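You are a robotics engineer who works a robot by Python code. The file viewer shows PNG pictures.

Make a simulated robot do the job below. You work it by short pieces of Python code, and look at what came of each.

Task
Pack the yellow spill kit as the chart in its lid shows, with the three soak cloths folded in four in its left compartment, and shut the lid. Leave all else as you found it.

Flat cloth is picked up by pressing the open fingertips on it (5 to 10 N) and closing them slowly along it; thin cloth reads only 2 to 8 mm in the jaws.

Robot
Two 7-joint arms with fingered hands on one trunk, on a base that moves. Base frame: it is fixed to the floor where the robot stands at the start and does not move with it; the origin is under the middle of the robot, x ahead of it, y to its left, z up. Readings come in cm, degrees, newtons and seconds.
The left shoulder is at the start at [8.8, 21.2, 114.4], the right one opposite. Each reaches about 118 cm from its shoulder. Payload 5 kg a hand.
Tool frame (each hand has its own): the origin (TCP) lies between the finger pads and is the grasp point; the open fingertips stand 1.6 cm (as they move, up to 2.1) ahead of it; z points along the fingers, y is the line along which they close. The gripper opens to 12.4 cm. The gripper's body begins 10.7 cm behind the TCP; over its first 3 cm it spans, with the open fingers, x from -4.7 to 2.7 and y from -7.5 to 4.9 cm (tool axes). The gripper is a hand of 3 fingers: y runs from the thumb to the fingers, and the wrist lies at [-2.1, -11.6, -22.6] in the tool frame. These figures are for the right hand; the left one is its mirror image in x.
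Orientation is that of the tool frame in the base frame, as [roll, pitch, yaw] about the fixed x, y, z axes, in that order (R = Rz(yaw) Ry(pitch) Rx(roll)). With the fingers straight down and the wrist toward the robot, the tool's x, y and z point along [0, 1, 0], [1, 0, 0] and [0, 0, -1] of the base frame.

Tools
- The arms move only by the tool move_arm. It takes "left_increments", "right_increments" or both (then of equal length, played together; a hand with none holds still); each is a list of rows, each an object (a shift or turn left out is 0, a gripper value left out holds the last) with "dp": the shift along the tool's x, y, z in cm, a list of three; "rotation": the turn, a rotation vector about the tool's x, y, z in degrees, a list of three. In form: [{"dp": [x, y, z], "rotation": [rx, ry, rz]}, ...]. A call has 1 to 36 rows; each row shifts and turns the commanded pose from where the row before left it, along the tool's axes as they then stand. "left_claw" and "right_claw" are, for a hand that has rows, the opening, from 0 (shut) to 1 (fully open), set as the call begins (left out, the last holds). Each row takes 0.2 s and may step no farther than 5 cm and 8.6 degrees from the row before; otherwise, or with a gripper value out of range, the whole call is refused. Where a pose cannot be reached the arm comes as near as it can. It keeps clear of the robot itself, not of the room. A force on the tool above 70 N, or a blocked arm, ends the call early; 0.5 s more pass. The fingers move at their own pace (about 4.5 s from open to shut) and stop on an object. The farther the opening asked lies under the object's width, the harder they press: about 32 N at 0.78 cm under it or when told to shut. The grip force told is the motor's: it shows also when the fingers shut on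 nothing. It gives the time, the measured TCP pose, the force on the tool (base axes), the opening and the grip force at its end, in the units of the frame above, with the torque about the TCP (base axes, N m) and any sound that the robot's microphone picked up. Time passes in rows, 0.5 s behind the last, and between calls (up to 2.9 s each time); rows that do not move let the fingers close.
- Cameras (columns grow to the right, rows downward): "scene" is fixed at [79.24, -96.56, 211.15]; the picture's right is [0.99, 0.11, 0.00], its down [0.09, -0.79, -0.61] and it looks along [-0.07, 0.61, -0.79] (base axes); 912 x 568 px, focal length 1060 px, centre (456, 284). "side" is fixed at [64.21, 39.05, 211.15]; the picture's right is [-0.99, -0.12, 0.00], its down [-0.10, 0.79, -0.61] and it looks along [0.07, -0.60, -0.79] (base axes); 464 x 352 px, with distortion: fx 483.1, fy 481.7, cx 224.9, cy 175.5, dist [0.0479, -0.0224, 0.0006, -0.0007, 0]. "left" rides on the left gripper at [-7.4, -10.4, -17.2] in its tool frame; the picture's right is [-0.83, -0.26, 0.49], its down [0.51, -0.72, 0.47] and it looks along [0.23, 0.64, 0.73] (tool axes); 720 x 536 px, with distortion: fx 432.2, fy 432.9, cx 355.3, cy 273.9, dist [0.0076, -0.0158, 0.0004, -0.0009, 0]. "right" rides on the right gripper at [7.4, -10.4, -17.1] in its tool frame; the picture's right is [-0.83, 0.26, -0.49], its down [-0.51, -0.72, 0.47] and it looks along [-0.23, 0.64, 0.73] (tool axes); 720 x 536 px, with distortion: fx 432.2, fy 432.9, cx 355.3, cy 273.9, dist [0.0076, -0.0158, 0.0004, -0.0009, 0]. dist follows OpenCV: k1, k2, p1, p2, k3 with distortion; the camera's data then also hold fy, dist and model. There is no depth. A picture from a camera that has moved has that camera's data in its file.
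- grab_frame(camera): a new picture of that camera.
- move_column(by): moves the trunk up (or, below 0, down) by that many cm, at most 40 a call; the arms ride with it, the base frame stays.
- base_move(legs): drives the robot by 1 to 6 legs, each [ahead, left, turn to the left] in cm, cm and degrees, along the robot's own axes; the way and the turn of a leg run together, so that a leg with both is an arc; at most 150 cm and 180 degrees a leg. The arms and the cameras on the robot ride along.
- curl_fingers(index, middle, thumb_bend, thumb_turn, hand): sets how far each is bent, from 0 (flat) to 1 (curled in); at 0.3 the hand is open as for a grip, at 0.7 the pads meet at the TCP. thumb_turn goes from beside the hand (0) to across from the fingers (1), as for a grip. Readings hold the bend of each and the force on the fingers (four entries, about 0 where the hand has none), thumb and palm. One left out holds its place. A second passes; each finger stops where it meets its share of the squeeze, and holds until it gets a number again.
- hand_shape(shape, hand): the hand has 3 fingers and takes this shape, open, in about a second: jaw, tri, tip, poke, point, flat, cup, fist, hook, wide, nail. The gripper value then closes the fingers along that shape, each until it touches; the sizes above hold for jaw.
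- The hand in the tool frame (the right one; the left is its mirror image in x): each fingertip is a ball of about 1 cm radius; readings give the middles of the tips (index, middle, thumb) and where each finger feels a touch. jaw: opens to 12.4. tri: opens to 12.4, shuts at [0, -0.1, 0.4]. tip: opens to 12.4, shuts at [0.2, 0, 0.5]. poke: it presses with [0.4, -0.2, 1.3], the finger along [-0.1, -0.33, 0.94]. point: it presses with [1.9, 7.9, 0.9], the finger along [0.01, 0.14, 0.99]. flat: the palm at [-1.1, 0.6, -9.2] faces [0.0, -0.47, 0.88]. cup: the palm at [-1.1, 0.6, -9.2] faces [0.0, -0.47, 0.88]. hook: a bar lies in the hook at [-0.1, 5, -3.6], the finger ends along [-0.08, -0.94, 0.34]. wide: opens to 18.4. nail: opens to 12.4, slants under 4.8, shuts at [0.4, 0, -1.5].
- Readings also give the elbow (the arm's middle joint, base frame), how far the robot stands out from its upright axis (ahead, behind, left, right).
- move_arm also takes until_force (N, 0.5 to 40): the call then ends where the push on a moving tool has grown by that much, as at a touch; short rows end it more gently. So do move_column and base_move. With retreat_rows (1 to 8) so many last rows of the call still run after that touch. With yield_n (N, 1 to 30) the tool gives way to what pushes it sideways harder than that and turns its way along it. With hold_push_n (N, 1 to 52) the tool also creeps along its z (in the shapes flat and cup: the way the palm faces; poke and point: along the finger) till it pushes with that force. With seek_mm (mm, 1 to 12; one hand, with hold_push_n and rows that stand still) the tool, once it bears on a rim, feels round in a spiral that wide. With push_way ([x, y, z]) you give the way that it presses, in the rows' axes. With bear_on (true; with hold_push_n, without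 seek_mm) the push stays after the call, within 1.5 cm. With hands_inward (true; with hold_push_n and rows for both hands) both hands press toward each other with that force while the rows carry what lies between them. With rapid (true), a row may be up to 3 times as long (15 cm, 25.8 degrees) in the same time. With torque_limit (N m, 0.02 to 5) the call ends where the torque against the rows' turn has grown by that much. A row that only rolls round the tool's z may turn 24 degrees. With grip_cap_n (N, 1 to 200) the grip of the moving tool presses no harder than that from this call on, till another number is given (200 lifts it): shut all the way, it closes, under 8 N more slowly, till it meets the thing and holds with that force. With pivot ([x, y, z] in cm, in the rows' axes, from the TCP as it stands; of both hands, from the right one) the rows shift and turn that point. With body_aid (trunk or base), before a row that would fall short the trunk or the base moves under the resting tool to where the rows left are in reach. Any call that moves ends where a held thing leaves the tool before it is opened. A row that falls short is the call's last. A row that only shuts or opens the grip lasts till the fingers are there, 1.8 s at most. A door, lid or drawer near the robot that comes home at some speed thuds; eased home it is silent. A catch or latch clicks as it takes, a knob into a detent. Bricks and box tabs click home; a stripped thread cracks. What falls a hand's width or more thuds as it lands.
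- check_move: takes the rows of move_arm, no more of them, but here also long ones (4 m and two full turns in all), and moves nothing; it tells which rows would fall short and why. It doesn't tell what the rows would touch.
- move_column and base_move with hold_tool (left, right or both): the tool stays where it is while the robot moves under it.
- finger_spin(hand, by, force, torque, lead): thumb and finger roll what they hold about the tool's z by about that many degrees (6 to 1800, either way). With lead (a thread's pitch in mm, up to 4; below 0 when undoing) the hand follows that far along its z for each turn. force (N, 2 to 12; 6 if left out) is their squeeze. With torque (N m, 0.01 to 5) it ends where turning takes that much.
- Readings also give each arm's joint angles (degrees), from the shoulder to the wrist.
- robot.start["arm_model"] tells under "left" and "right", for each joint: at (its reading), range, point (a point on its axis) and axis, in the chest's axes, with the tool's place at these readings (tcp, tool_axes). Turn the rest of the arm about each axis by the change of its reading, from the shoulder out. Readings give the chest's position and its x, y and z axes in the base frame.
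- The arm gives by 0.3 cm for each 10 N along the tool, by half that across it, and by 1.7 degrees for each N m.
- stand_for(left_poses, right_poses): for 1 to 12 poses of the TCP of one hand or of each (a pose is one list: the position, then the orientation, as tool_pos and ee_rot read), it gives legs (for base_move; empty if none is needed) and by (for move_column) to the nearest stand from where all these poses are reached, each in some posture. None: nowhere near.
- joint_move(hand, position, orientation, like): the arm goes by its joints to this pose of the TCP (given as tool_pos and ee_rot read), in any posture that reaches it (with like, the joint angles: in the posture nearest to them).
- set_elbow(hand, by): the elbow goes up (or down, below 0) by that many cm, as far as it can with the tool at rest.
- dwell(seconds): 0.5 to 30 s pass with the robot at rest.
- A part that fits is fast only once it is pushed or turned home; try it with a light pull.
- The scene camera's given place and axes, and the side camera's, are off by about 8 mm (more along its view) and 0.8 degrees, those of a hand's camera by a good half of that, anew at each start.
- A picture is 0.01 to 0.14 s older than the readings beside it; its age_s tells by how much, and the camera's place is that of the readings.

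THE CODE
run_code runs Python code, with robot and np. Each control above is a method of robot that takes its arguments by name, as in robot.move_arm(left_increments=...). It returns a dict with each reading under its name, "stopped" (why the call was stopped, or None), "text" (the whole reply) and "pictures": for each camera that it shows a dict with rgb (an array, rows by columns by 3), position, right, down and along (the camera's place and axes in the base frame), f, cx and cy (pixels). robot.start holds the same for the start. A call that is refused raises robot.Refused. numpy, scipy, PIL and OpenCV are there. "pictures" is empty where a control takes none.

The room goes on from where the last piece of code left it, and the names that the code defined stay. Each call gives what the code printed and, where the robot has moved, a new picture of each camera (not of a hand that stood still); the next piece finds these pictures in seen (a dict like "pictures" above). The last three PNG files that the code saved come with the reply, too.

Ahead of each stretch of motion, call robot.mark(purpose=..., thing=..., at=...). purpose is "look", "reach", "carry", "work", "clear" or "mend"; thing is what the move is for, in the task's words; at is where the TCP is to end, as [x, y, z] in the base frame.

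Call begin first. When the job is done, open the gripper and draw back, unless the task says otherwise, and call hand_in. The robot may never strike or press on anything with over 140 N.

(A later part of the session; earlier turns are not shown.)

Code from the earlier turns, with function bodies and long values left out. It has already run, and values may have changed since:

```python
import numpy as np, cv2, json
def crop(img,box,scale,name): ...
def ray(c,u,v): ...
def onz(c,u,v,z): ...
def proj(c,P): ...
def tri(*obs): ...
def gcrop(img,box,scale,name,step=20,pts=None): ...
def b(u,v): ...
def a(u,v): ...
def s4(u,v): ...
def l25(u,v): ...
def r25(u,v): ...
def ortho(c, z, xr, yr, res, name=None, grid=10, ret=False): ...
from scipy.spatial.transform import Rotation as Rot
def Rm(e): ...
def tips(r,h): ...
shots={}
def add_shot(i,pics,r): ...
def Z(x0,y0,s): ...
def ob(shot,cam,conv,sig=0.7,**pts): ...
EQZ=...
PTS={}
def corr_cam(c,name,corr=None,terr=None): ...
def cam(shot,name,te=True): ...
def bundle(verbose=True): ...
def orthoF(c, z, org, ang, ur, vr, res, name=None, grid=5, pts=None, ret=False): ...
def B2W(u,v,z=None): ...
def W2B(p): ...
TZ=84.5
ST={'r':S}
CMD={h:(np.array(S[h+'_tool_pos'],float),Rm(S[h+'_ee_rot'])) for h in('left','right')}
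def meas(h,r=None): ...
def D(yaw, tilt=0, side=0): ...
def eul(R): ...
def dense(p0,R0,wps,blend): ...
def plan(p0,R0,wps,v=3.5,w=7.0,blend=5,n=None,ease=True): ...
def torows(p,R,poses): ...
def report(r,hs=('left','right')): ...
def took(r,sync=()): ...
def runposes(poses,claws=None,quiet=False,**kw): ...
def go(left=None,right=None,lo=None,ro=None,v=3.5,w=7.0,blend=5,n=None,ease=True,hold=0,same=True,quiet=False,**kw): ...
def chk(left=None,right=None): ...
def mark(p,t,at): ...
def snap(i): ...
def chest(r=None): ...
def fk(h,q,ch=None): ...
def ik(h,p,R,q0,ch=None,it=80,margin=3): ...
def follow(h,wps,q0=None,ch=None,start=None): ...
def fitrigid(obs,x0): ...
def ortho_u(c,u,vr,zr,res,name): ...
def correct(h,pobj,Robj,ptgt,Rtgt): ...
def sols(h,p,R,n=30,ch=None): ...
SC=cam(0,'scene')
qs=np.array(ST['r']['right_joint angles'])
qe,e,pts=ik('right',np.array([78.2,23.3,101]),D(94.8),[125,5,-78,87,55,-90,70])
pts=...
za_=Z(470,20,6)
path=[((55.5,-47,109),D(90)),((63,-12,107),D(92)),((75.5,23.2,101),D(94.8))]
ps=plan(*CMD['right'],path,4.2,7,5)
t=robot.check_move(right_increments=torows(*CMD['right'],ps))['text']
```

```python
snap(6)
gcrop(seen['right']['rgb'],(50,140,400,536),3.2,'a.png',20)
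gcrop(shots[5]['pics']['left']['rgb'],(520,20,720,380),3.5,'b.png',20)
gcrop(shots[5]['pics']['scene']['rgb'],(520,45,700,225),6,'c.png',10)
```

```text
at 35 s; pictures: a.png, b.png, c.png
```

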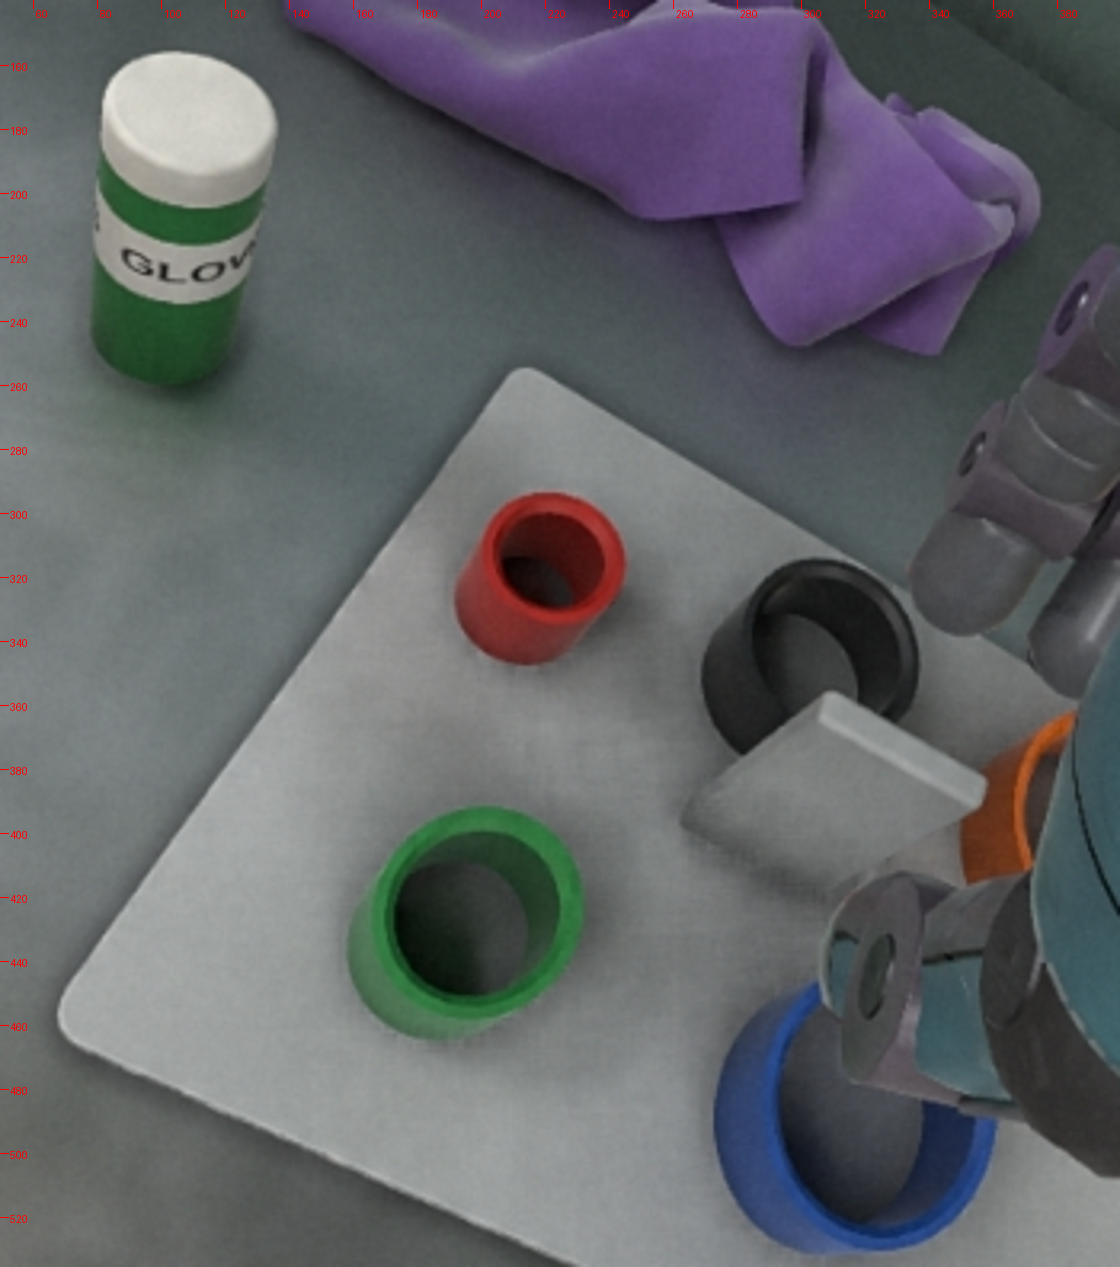

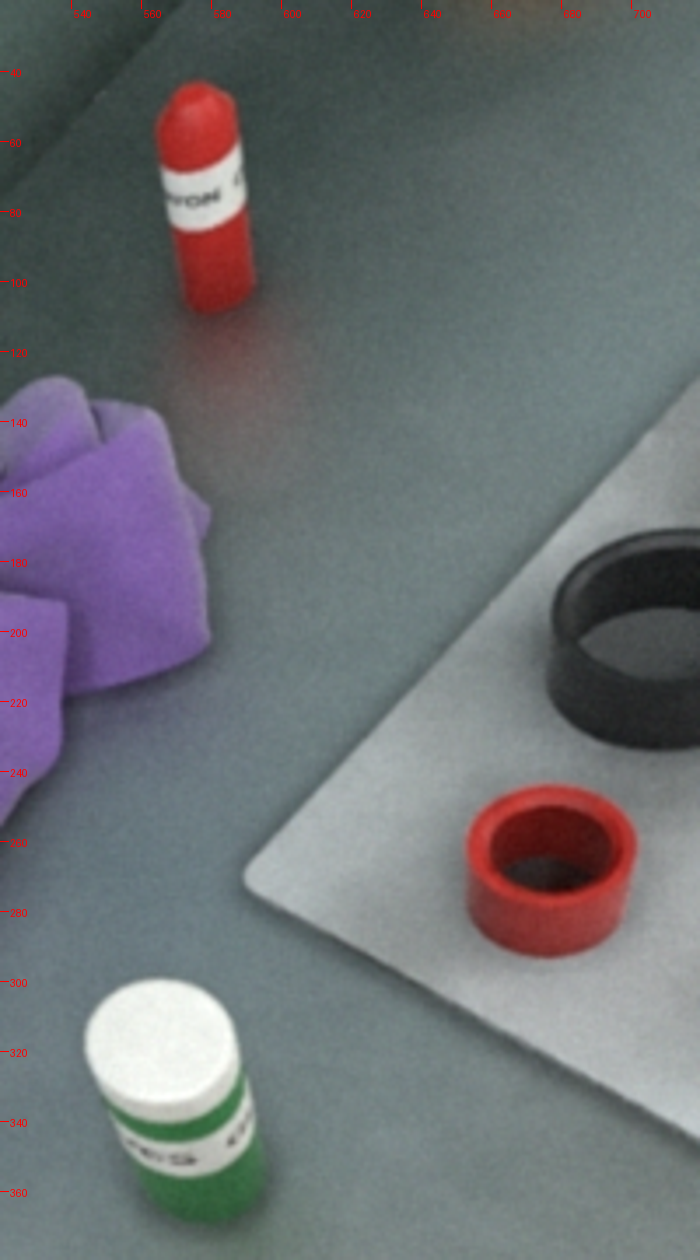

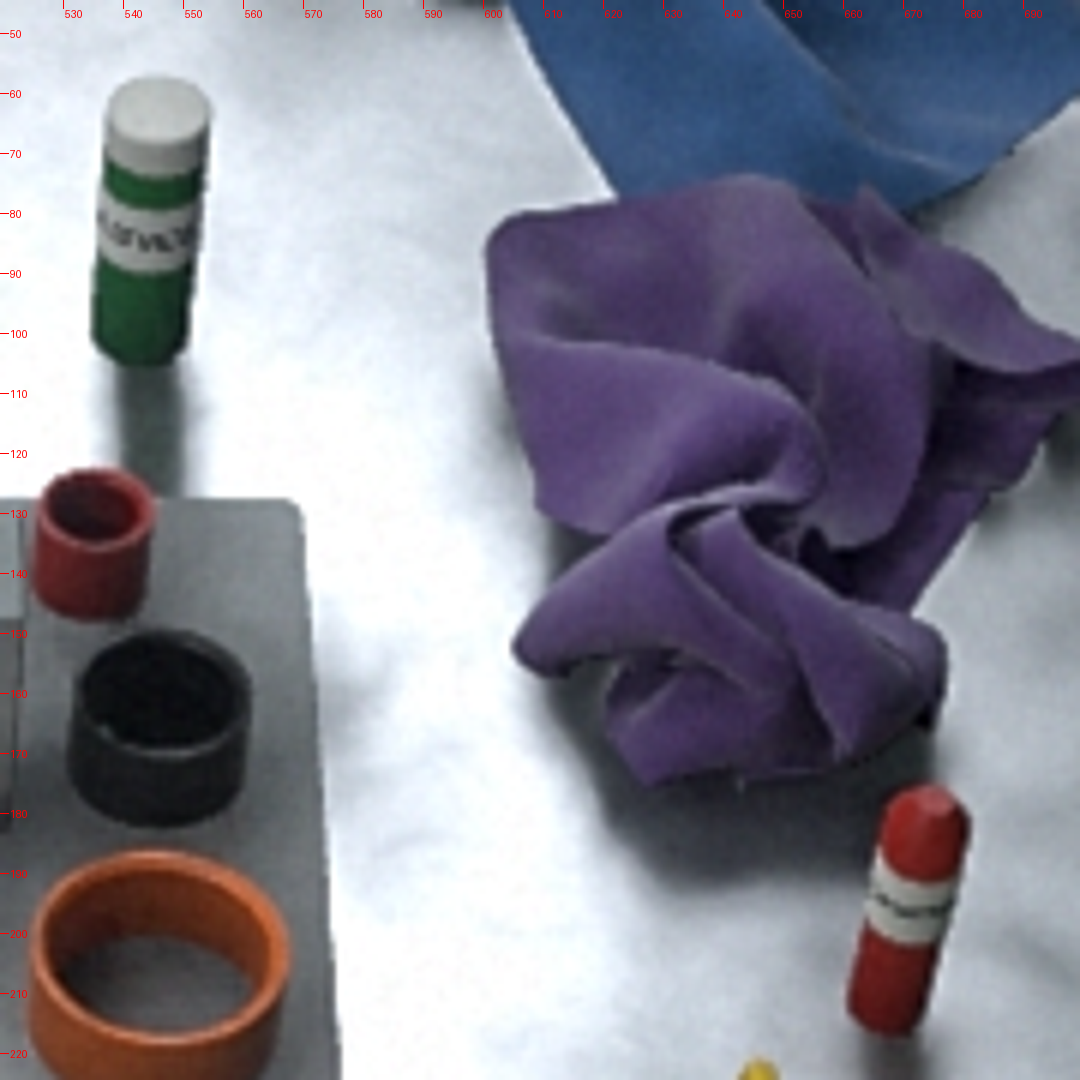

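```python
z6=Z(50,140,3.2);z5=Z(520,20,3.5);zt=Z(450,110,8);zs_=Z(520,45,6)
ob(6,'right',z6,0.8,grTop=(190,113),skR=(553,560),skG=(477,913),skK=(832,645),trayB=(523,358),trayC=(47,1027),finF=(826,700),finN=(984,795))
ob(5,'left',z5,0.9,grTop=(161,1041),skR=(553,840),trayB=(234,878),redTop=(197,90))
ob(0,'scene',zt,0.6,skR=(687,159),skG=(319,236),skK=(776,405),trayB=(963,144),trayC=(106,136),finN=(571,303))
ob(0,'scene',zs_,0.6,grTop=(159,110),redTop=(935,799))
ob(0,'left',Z(240,190,4),0.9,redTop=(336,781))
EQZ+=[['skR','skG','skK'],['trayA','trayB','trayC']]
bundle()
for n in('grTop','redTop','skR','skG','skK','trayA','trayB','trayC','finN','orTop','blueTop','rimFL','rimFR','rimBL','rimBR','gBLb','gBRb'): print(n,PTS[n],W2B(PTS[n]))
SC=cam(0,'scene');R6=cam(6,'right')
print('finF',onz(R6,*z6(826,700),PTS['finN'][2]))
TO=np.array([78.54,21.78]);TA=4.8
orthoF(SC,PTS['trayA'][2],TO,TA,(-11,11),(-14,14),40,'a.png')
orthoF(SC,PTS['skR'][2],TO,TA,(-11,11),(-14,14),40,'b.png')
orthoF(R6,PTS['trayA'][2],TO,TA,(-11,11),(-14,14),40,'c.png')
```

```text
(0, 'scene') rms 0.33 []
(0, 'right') rms 0.28 []
(0, 'side') rms 0.46 []
(0, 'left') rms 0.36 []
(1, 'left') rms 0.14 []
(1, 'scene') rms 0.57 []
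(1, 'side') rms 0.43 []
(3, 'left') rms 0.16 []
(3, 'scene') rms 0.26 []
(6, 'right') rms 0.41 []
(5, 'left') rms 0.75 []
{'scene': array([-0.05,  0.83,  0.7 ,  0.23,  0.15, -0.25]), 'side': array([-0.23,  0.04,  0.32,  0.19, -0.09, -0.21]), 'left': array([ 0.6 ,  0.4 ,  0.18,  0.14, -0.39,  0.33]), 'right': array([ 0.22,  0.06, -0.11,  0.06, -0.22,  0.55])}
{(0, 'left'): array([ 0.  , -0.03,  0.01, -0.05, -0.02,  0.02]), (0, 'right'): array([-0.  , -0.04, -0.12,  0.16, -0.01, -0.02]), (1, 'left'): array([-0.01,  0.  ,  0.  ,  0.  ,  0.04, -0.03]), (3, 'left'): array([-0.03,  0.04, -0.01, -0.06, -0.05, -0.  ]), (5, 'left'): array([ 0.  ,  0.03, -0.1 , -0.04, -0.1 , -0.  ]), (6, 'right'): array([-0.01,  0.  ,  0.15, -0.01,  0.16,  0.02])}
grTop [81.76 41.03 93.45] [15.32 80.62 93.45]
redTop [102.52  16.97  93.21] [33.32 54.43 93.21]
skR [80.82 30.41 88.28] [13.22 70.17 88.28]
skG [73.4  27.54 88.24] [ 5.53 68.12 88.24]
skK [82.99 23.67 88.26] [14.64 63.22 88.26]
trayA [88.48  9.79 85.46] [18.57 48.83 85.46]
trayB [86.72 34.31 85.52] [19.51 73.39 85.52]
trayC [68.65 32.89 85.47] [ 1.4  73.96 85.47]
finN [78.71 20.56 93.78] [10.04 60.6  93.78]
orTop [76.48 -8.06 93.96] [ 4.68 32.4  93.96]
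blueTop [64.3  -2.27 93.91] [-6.79 39.49 93.91]
rimFL [ 60.56 -21.71  96.51] [-12.63  20.58  96.51]
rimFR [ 65.1  -62.8   96.53] [-12.63 -20.76  96.53]
rimBL [ 85.99 -18.94  96.51] [12.95 20.54 96.51]
rimBR [ 90.41 -60.23  96.5 ] [ 12.8  -20.99  96.5 ]
gBLb [ 87.42 -40.3   85.73] [12.01 -0.85 85.73]
gBRb [ 87.57 -41.52  85.61] [12.04 -2.07 85.61]
finF [78.53 24.42 93.78]
at 35 s; pictures: a.png, b.png, c.png
```

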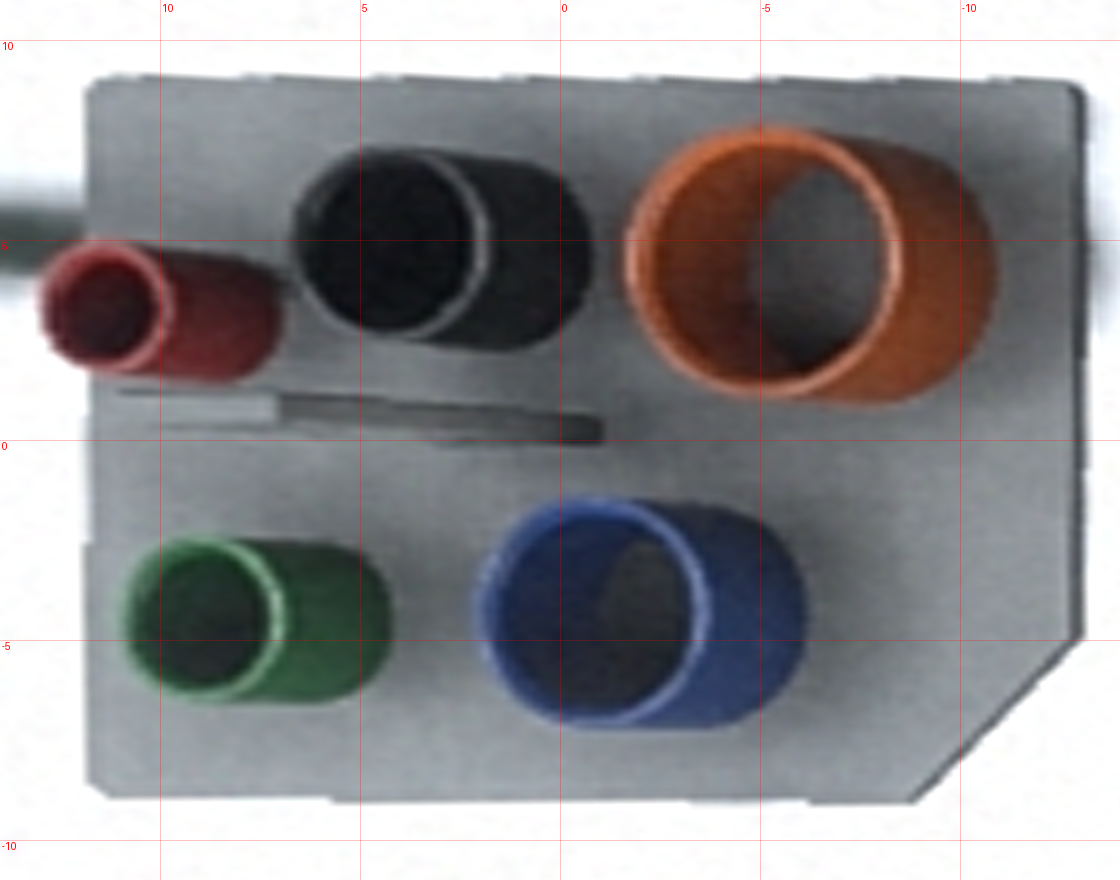

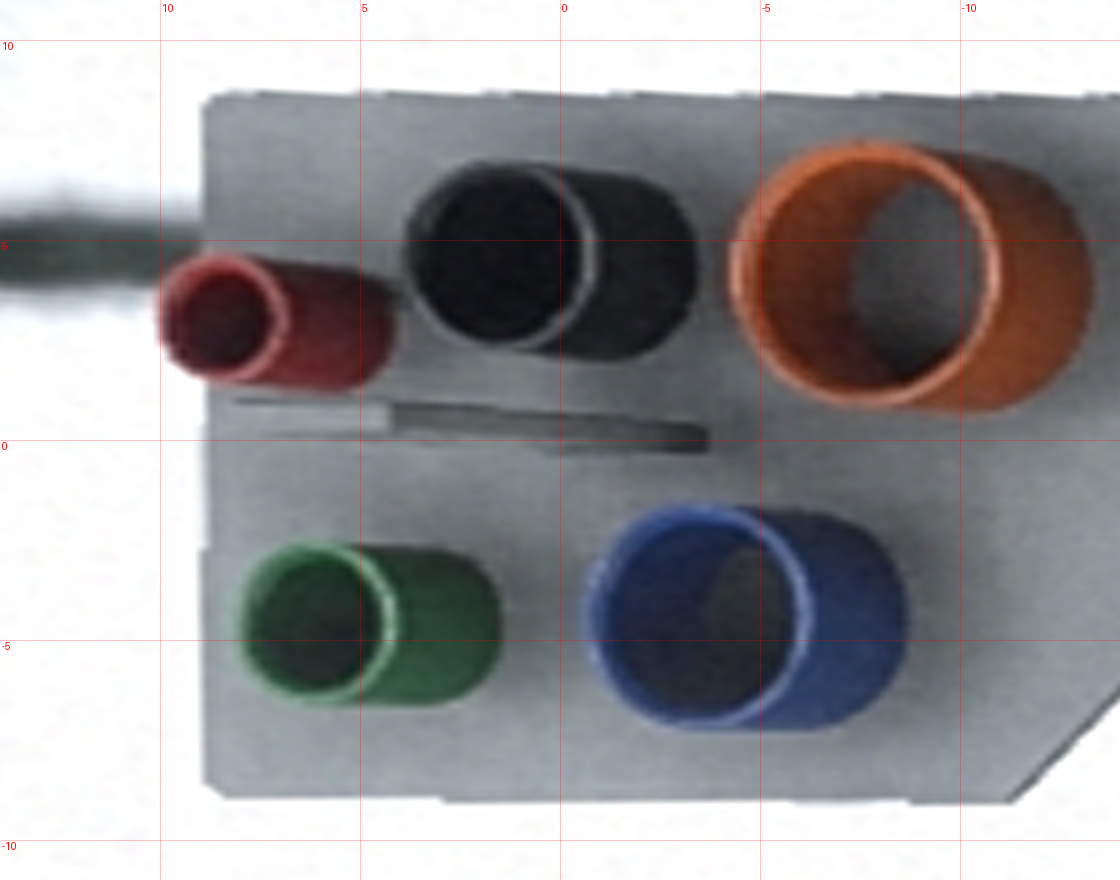

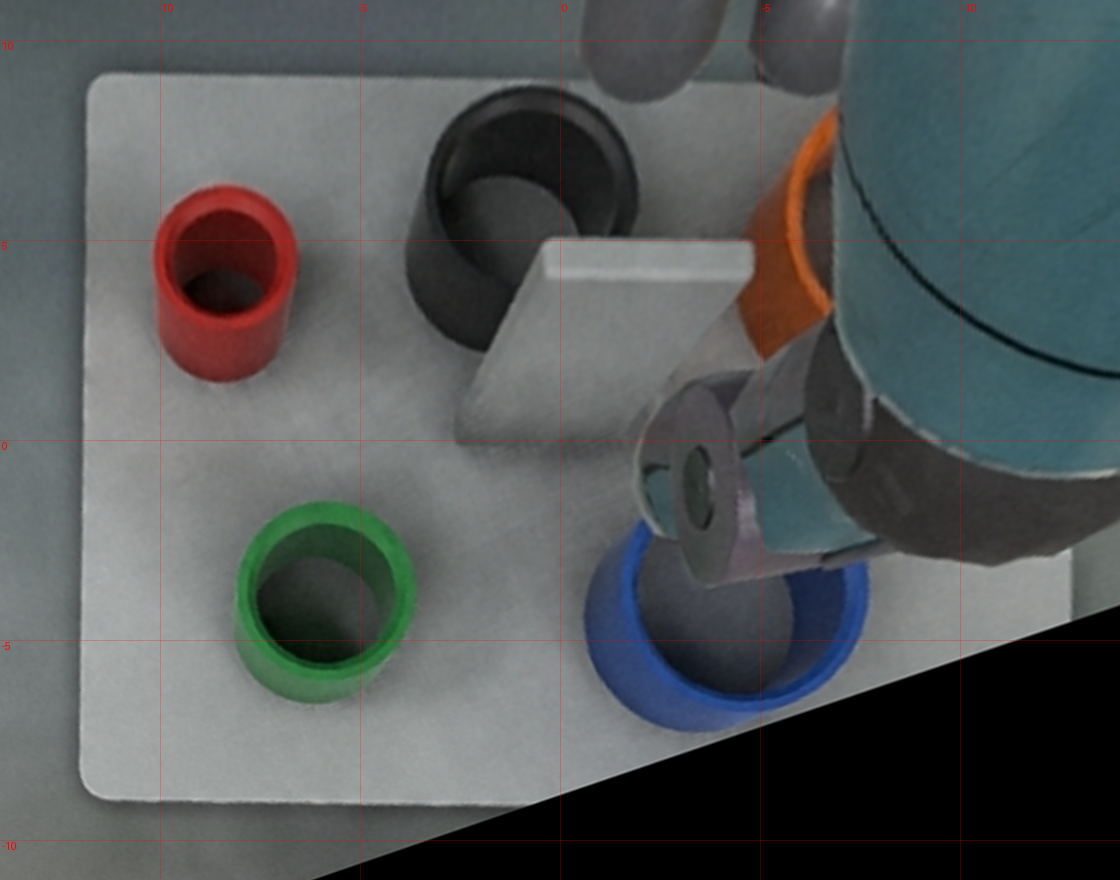

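```python
TZ=85.0
r=go(right=[((78.7,22.75,96.5),D(94.4)),((78.75,22.75,92.0),)],ro=3.2,v=1.8,blend=2.5)
r=go(right=[],n=3,ro=0,grip_cap_n=32)
print(r['right_fingertips'],r['right_finger forces'])
```

```text
right pos [78.71 22.76 91.99] rot [-179.8    0.    94.4] F [-0.3 -0.2  0. ] T [ 0.03 -0.03  0.01] open 3.14 grip 0.0 elb [ 56. -23. 107.] q [114.   6. -78.  88.  45. -90.  72.]
  | right joints allow a turn about the tool's z of: [110.0, -160.0]
right pos [78.73 22.73 92.02] rot [-179.9    0.    94.2] F [ 0.3 -1.4  1.2] T [-0.01 -0.09 -0.08] open 0.06 grip 32.4 elb [ 56. -23. 107.] q [114.   6. -78.  88.  45. -90.  73.]
  | right joints allow a turn about the tool's z of: [110.0, -160.0]
[[1.04, 0.83, 0.49], [-1.42, 0.94, 0.51], [0.08, -1.19, 0.25]] [22.4, 9.6, 0.0, 0.1, 31.6, 0.1]
at 39 s; pictures: scene, right, side
```

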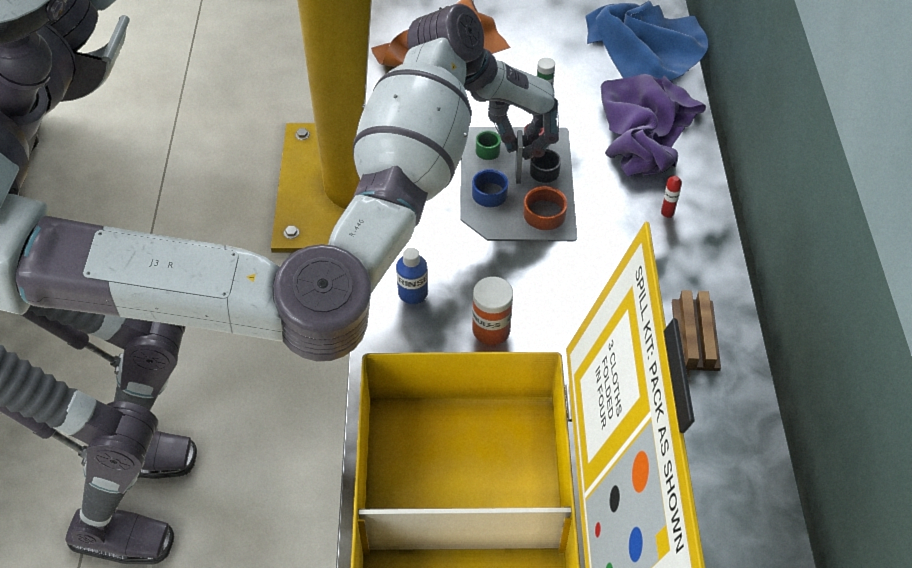

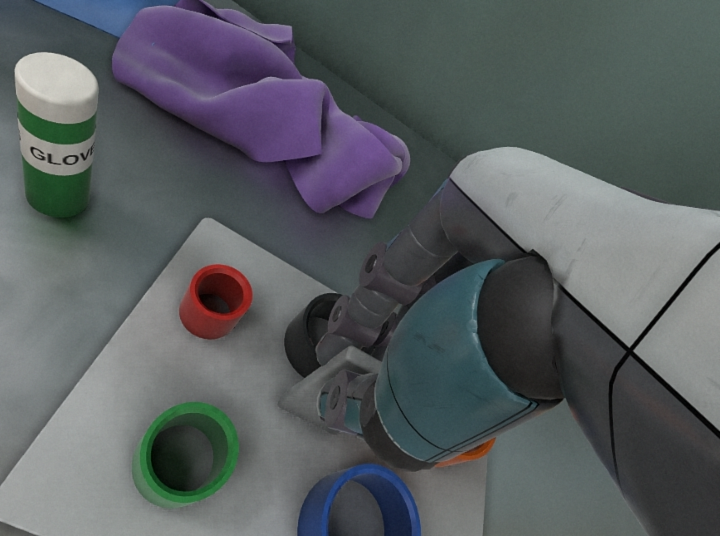

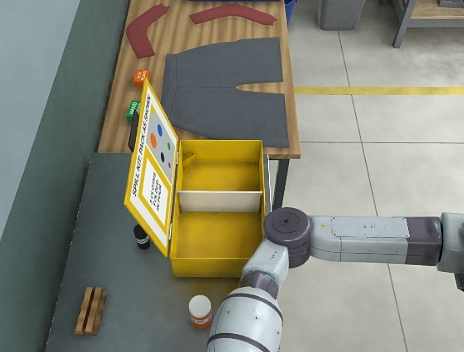

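```python
snap(7)
mark('carry','tray',B2W(-1.3,-11.3,92.6))
r=go(right=[((78.7,22.7,100),),((75,12,107),D(105))],v=2.6,w=5,blend=4)
print(r['right_fingertips'],r['right_finger forces'])
```

```text
right pos [ 74.99  12.02 106.92] rot [-179.8    0.1  105.1] F [ 0.  -0.3 -3.7] T [0.08 0.   0.03] open 0.0 grip 32.0 elb [ 55. -33. 114.] q [121.  19. -69. 101.  58. -94.  60.]
  | right joints allow a turn about the tool's z of: [140.0, -200.0]
[[1.04, 0.83, 0.49], [-1.57, 1.05, 0.47], [0.08, -1.19, 0.25]] [20.5, 10.7, 0.0, 0.0, 31.0, 0.0]
at 41 s; pictures: scene, right, side
```

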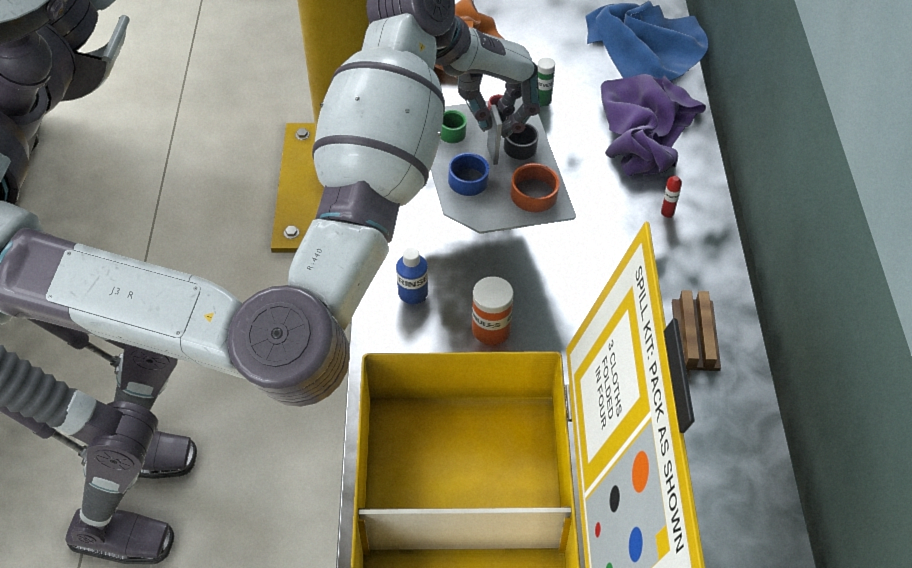

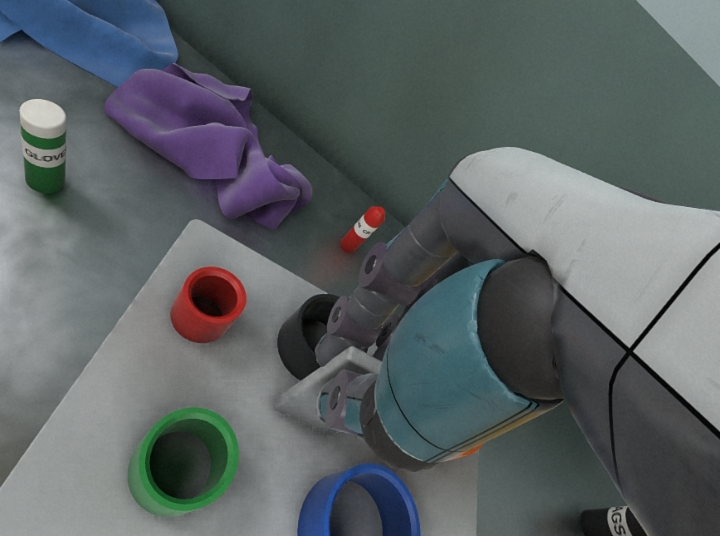

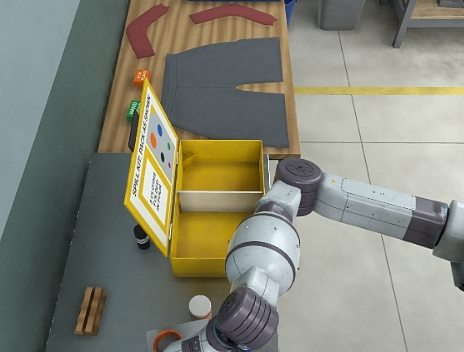

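```python
snap(8)
gcrop(seen['scene']['rgb'],(420,85,590,245),7,'a.png',10)
gcrop(seen['right']['rgb'],(100,200,500,536),3,'b.png',20)
ca,sa=np.cos(np.radians(TA)),np.sin(np.radians(TA))
def Tw(u,v): return TO+np.array([ca*u-sa*v,sa*u+ca*v])
tcw=Tw(.05,-.5);Rt=Rm([0,0,4.35])
def toT(p): return Rt.T@(np.array(p)-np.array([*tcw,85.48]))
TM={n:toT(PTS[n]) for n in('skR','skG','skK','trayA','trayB','trayC','finN')}
TM['skO']=toT([*Tw(4.15,-7.6),88.26]);TM['skB']=toT([*Tw(-4.4,-3.45),88.26])
TM['trayD']=toT([*Tw(-9.05,-8.8),85.48]);TM['trayE']=toT([*Tw(-4.85,-12.85),85.48])
print(TM)
```

```text
{'skR': array([2.88, 8.94, 2.8 ]), 'skG': array([-4.74,  6.63,  2.76]), 'skK': array([4.53, 2.04, 2.78]), 'trayA': array([  8.95, -12.21,  -0.02]), 'trayB': array([ 9.05, 12.37,  0.04]), 'trayC': array([-9.07, 12.32, -0.01]), 'finN': array([ 0.02, -0.73,  8.3 ]), 'skO': array([ 4.16, -7.07,  2.78]), 'skB': array([-4.43, -2.98,  2.78]), 'trayD': array([-9.03, -8.37,  0.  ]), 'trayE': array([ -4.8 , -12.39,   0.  ])}
at 41 s; pictures: a.png, b.png
```

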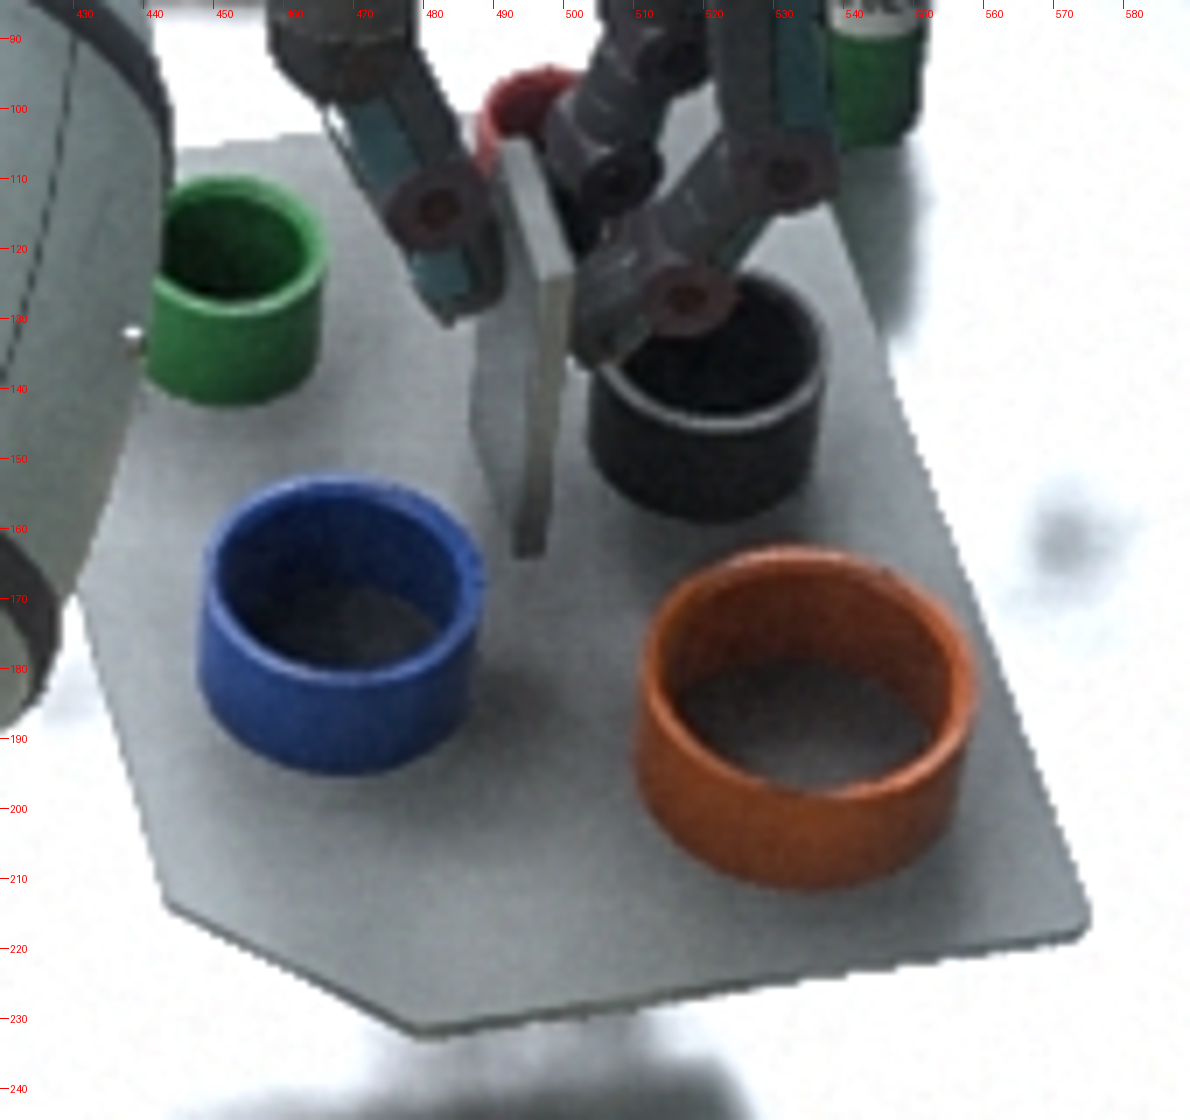

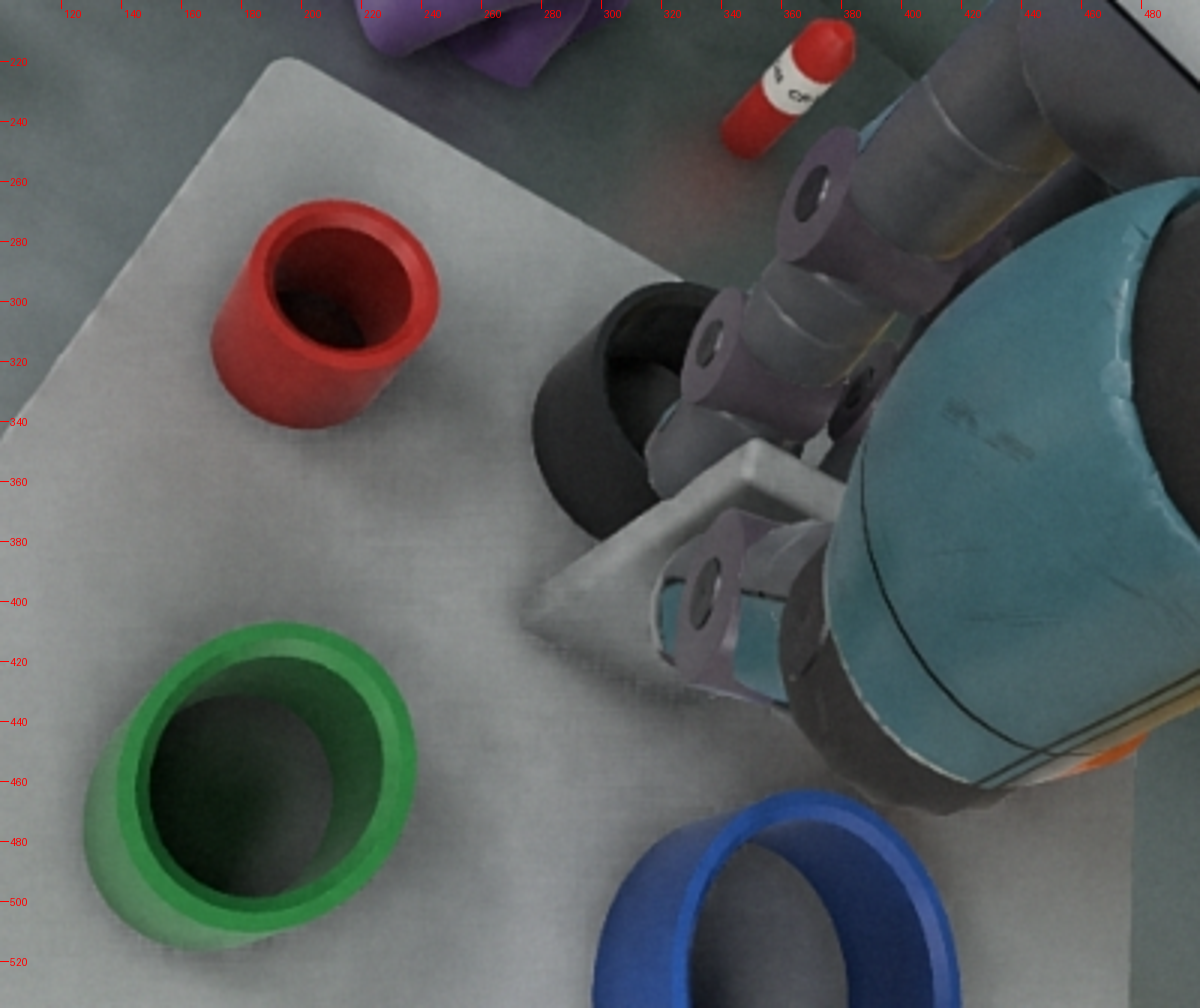

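```python
za=Z(420,85,7);zb=Z(100,200,3);R8=cam(8,'right');SC=cam(0,'scene')
obs=[(SC,TM['skB'],za(344,580)),(SC,TM['skO'],za(808,673)),(SC,TM['skG'],za(232,245)),(SC,TM['trayD'],za(163,899)),(SC,TM['trayE'],za(422,1029)),(SC,TM['trayA'],za(1096,930)),(SC,TM['finN'],za(556,277)),
     (R8,TM['skR'],zb(344,284)),(R8,TM['skG'],zb(267,775)),(R8,TM['trayB'],zb(282,47))]
x,res=fitrigid(obs,np.array([75,11,100,0,0,15.]));print(x,res)
p,R=meas('right');tr_p=R.T@(x[:3]-p);tr_R=R.T@Rm(x[3:]);print(tr_p,eul(tr_R))
def tool_for(tp,tR,ptgt,Rtgt):
    R=Rtgt@tR.T;return np.array(ptgt)-R@tp,R
pT,RT=tool_for(tr_p,tr_R,B2W(.12,-11.43,98.3),Rm([0,0,96.3]));print(pT,eul(RT))
path=[((70.5,-14,108),D(150)),(pT+[-2.5,14,2.5],RT@Rot.from_euler('z',3,degrees=True).as_matrix()),(pT+[-1,0,1],RT),(pT,RT)]
chk(right=path+[(pT-[0,0,12.3],)])
follow('right',path+[(pT-[0,0,12.3],)])
for p_,R_ in plan(*CMD['right'],path,3,6,5)[::2]:
    cs=np.array([W2B(p_+R_@(tr_p+tr_R@TM[n])) for n in('trayA','trayB','trayC','trayD','trayE')]);i=cs[:,0].argmax();print(cs[i],cs[:,2].min().round(1))
```

```text
[ 74.82  10.58 100.4    0.77   2.12  18.1 ] [-0.68  0.23 -0.45  0.03 -1.58  0.93  0.47  0.77 -0.2  -0.21 -0.89 -0.73 -1.15 -0.07  0.33 -0.22  0.77 -1.09 -0.74  0.33]
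[-1.33 -0.51  6.52] [-179.14   -1.92   86.99]
[ 75.32 -51.92 104.82] [ 178.04    0.76 -176.71]
every row is in reach
right fingertips at the last pose, as now bent (base frame): [[74.1, -51.1, 91.9], [76.8, -50.8, 92.0], [75.3, -53.2, 92.1]]
[ 70. -14. 108.] err 0.0 0.0 q [112.  49. -54. 108.  93. -81.  -3.] elb [ 42. -56. 110.] wr [ 67. -25. 131.]
[ 73. -38. 107.] err 0.0 0.0 q [ 109.   58.  -48.   83.  114. -100.  -59.] elb [ 36. -60. 110.] wr [ 75. -50. 129.]
[ 74. -52. 106.] err 0.0 0.0 q [ 111.   58.  -49.   65.  112. -110.  -77.] elb [ 36. -60. 111.] wr [ 77. -64. 128.]
[ 75. -52. 105.] err 0.0 0.0 q [ 111.   57.  -49.   63.  111. -110.  -79.] elb [ 37. -60. 111.] wr [ 78. -64. 127.]
[ 75. -52.  93.] err 0.0 0.0 q [ 100.   59.  -50.   65.  111. -101.  -85.] elb [ 35. -61. 106.] wr [ 78. -64. 115.]
[ 16.41  40.23 100.02] 100.0
[ 16.55  37.08 100.22] 100.2
[ 16.33  33.84 100.44] 100.4
[ 15.68  30.81 100.66] 100.7
[ 14.66  27.85 100.86] 100.9
[ 13.96  24.47 100.92] 100.9
[ 13.65  20.72 100.87] 100.9
[ 13.11  16.91 100.82] 100.8
[ 12.33  12.97 100.76] 100.8
[ 11.74   8.24 100.44] 100.4
[11.52  2.79 99.85] 99.9
[ 11.8  -15.88  99.04] 99.0
at 41 s; pictures: scene, side
```

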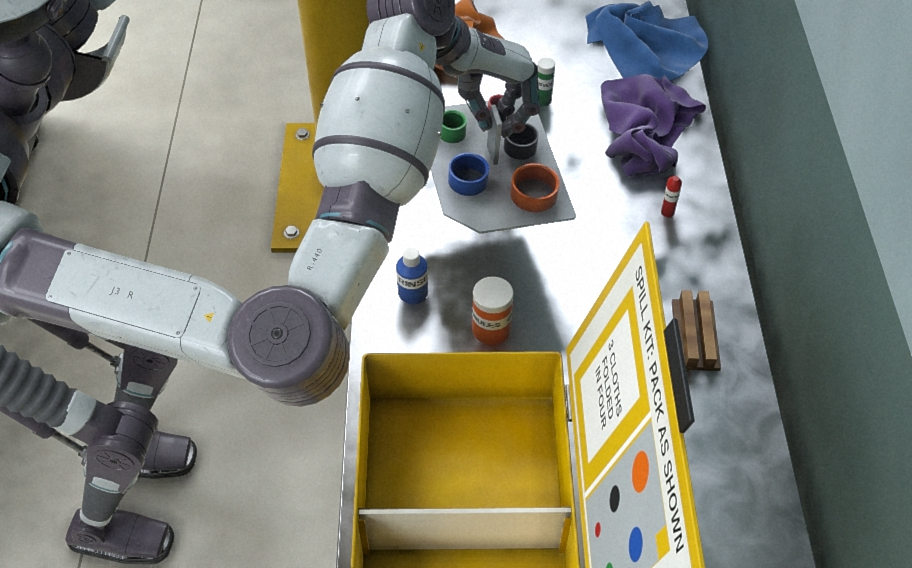

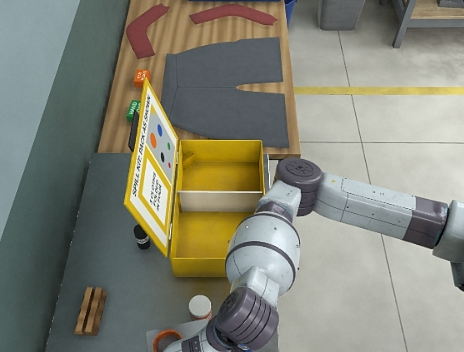

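```python
path=[((67.5,-12,108),D(147)),(pT+[-3.5,14,2.5],RT@Rot.from_euler('z',3,degrees=True).as_matrix()),(pT+[-1,0,1],RT),(pT,RT)]
r=go(right=path,v=3,w=6,blend=5)
snap_next=9
```

```text
right pos [ 75.28 -51.88 104.71] rot [ 177.9    0.5 -177. ] F [-0.2 -0.1 -3.4] T [ 0.06  0.02 -0.02] open 0.03 grip 32.1 elb [ 37. -60. 110.] q [ 110.   57.  -47.   63.  110. -111.  -78.]
  | right joints allow a turn about the tool's z of: [260.0, -60.0]
at 47 s; pictures: scene, right, side
```

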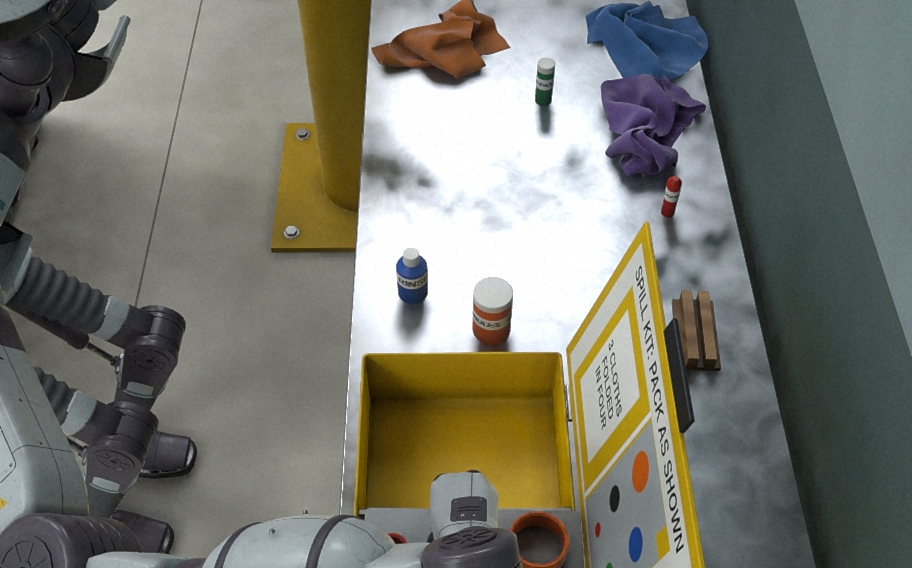

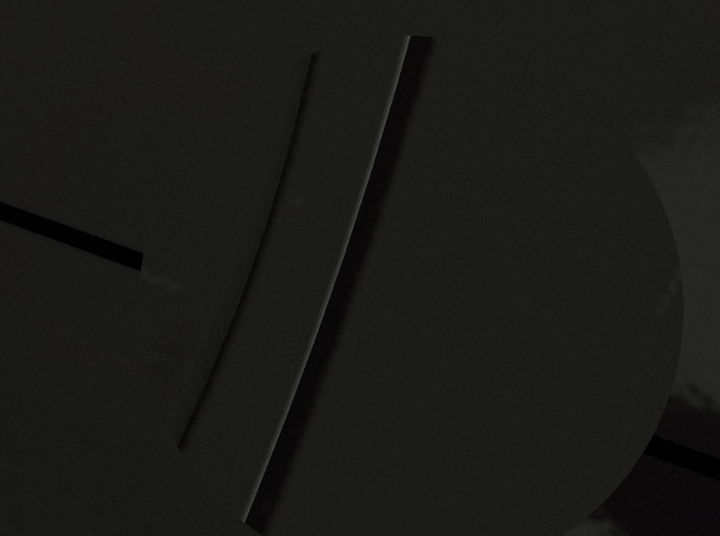

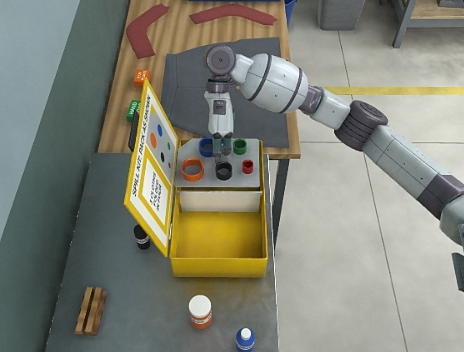

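```python
snap(9)
SD=cam(0,'side');p,R=meas('right')
names=['skR','skG','skK','skO','skB','trayA','trayB','trayC','trayD','trayE']
W=np.array([p+R@(tr_p+tr_R@TM[n]) for n in names])
gcrop(seen['side']['rgb'],(168,130,274,205),12,'a.png',10,proj(SD,W))
gcrop(seen['scene']['rgb'],(345,490,595,568),5.5,'b.png',10,proj(SC,W))
print(np.array([W2B(w) for w in W]))
```

```text
[[ -8.85  -8.46 101.03]
 [ -6.59 -16.09 100.96]
 [ -1.95  -6.85 100.98]
 [  7.16  -7.27 100.94]
 [  3.03 -15.83 100.94]
 [ 12.31  -2.49  98.13]
 [-12.27  -2.27  98.3 ]
 [-12.31 -20.39  98.2 ]
 [  8.38 -20.45  98.12]
 [ 12.42 -16.24  98.12]]
at 47 s; pictures: a.png, b.png
```

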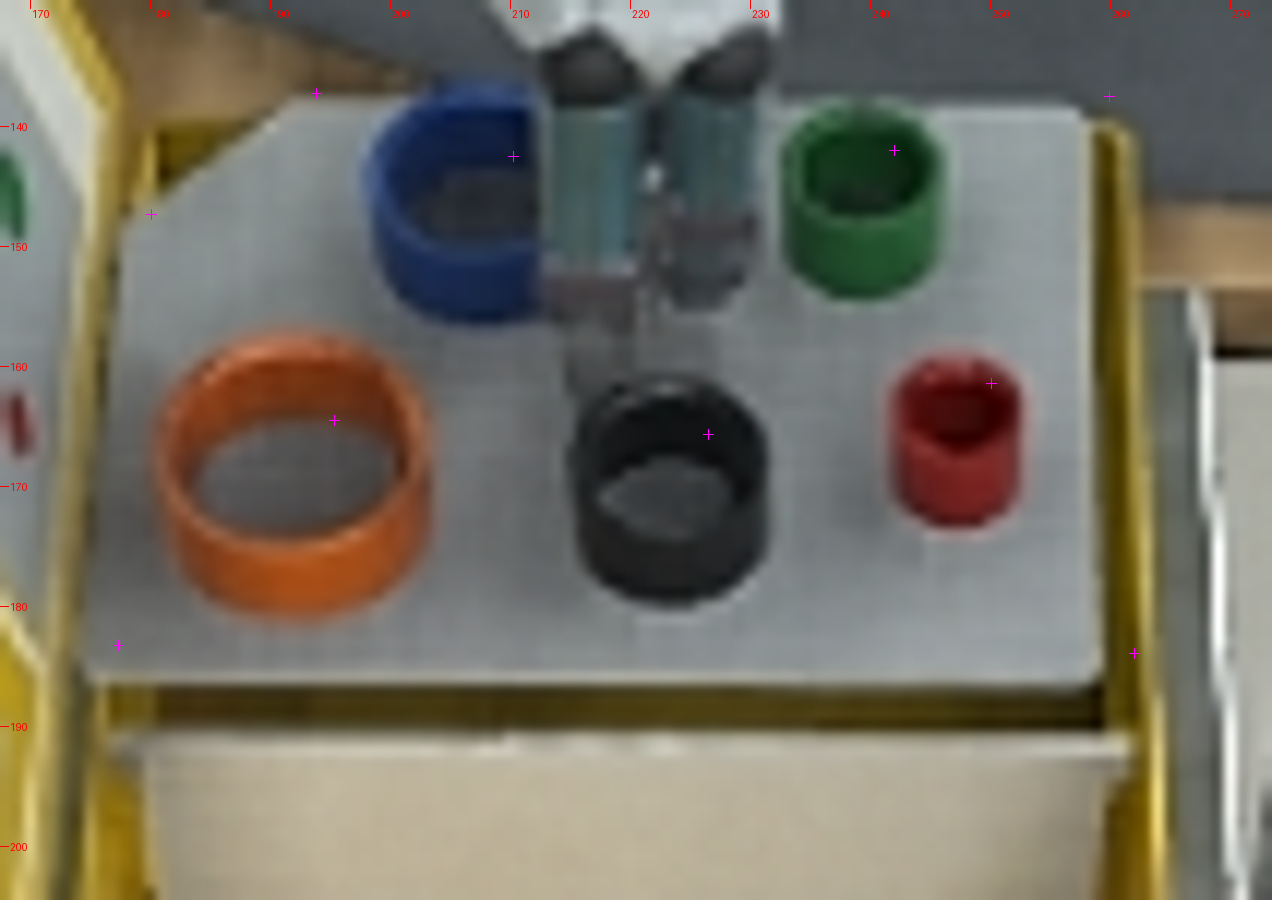

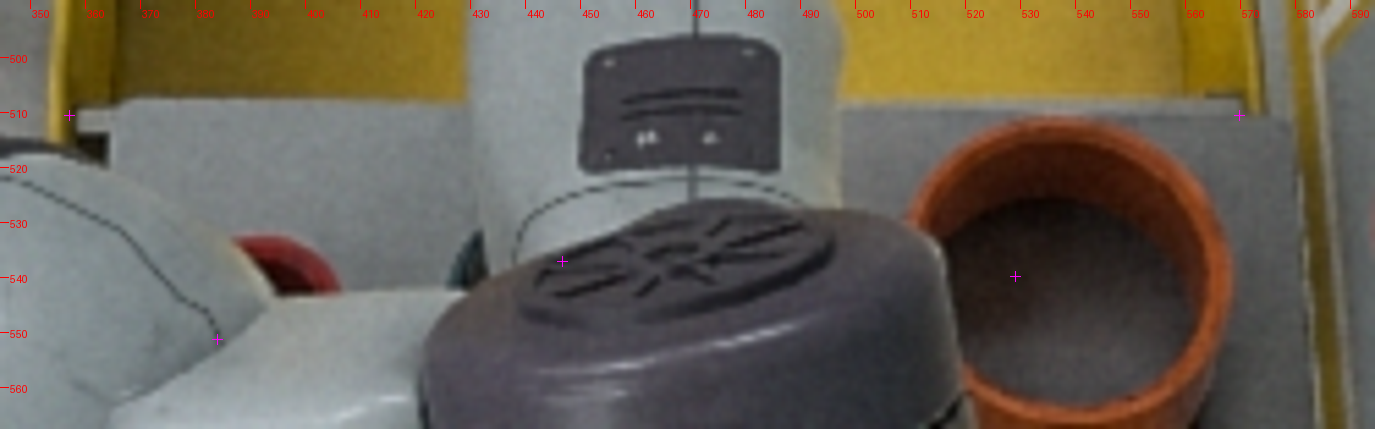

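```python
za=Z(168,130,12);zb=Z(345,490,5.5)
obs=[(SD,TM['skO'],za(293,443)),(SD,TM['skK'],za(668,452)),(SD,TM['skR'],za(957,407)),(SD,TM['skG'],za(862,162)),(SD,TM['skB'],za(478,172)),
     (SD,TM['trayB'],za(1104,689)),(SD,TM['trayC'],za(1088,104)),(SD,TM['trayD'],za(298,96)),(SD,TM['trayE'],za(123,232)),
     (SC,TM['skO'],zb(1069,272)),(SC,TM['trayA'],zb(1292,117)),(SC,TM['trayB'],zb(110,96))]
x0=np.r_[p+R@tr_p,eul(R@tr_R)]
x,res=fitrigid(obs,x0);print(W2B(x0[:3]),x0[3:]);print(W2B(x[:3]),x[3:],res)
print(np.array([W2B(x[:3]+Rm(x[3:])@TM[n]) for n in names]))
print(W2B(onz(SD,*za(1130,745),95.65)),W2B(onz(SD,*za(115,745),95.65)))
gcrop(shots[5]['pics']['side']['rgb'],(168,130,274,205),12,'a.png',10,proj(SD,[B2W(u,v,96.5) for u in(-12.45,12.72) for v in(-20.72,-15,-10,-1.33)]))
```

```text
[  0.06 -11.38  98.18] [ 0.25 -0.15 96.01]
[  0.93 -11.03  98.01] [ 0.98  0.95 95.11] [ 0.16 -0.42  0.01  0.2  -0.37 -0.32 -0.02  0.25  0.17 -0.14 -0.97 -1.05 -0.46  0.36 -0.82  0.48 -0.2  -0.57 -1.36 -0.39 -1.33  0.43  1.77 -0.17]
[[ -7.9   -7.92 100.92]
 [ -5.75 -15.58 100.96]
 [ -0.97  -6.42 100.75]
 [  8.13  -6.98 100.6 ]
 [  3.87 -15.48 100.81]
 [ 13.32  -2.34  97.64]
 [-11.25  -1.73  98.11]
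 [-11.58 -19.84  98.36]
 [  9.11 -20.24  98.02]
 [ 13.21 -16.09  97.88]]
[-12.29  -1.44  95.65] [12.52 -1.28 95.65]
at 47 s; pictures: a.png
```

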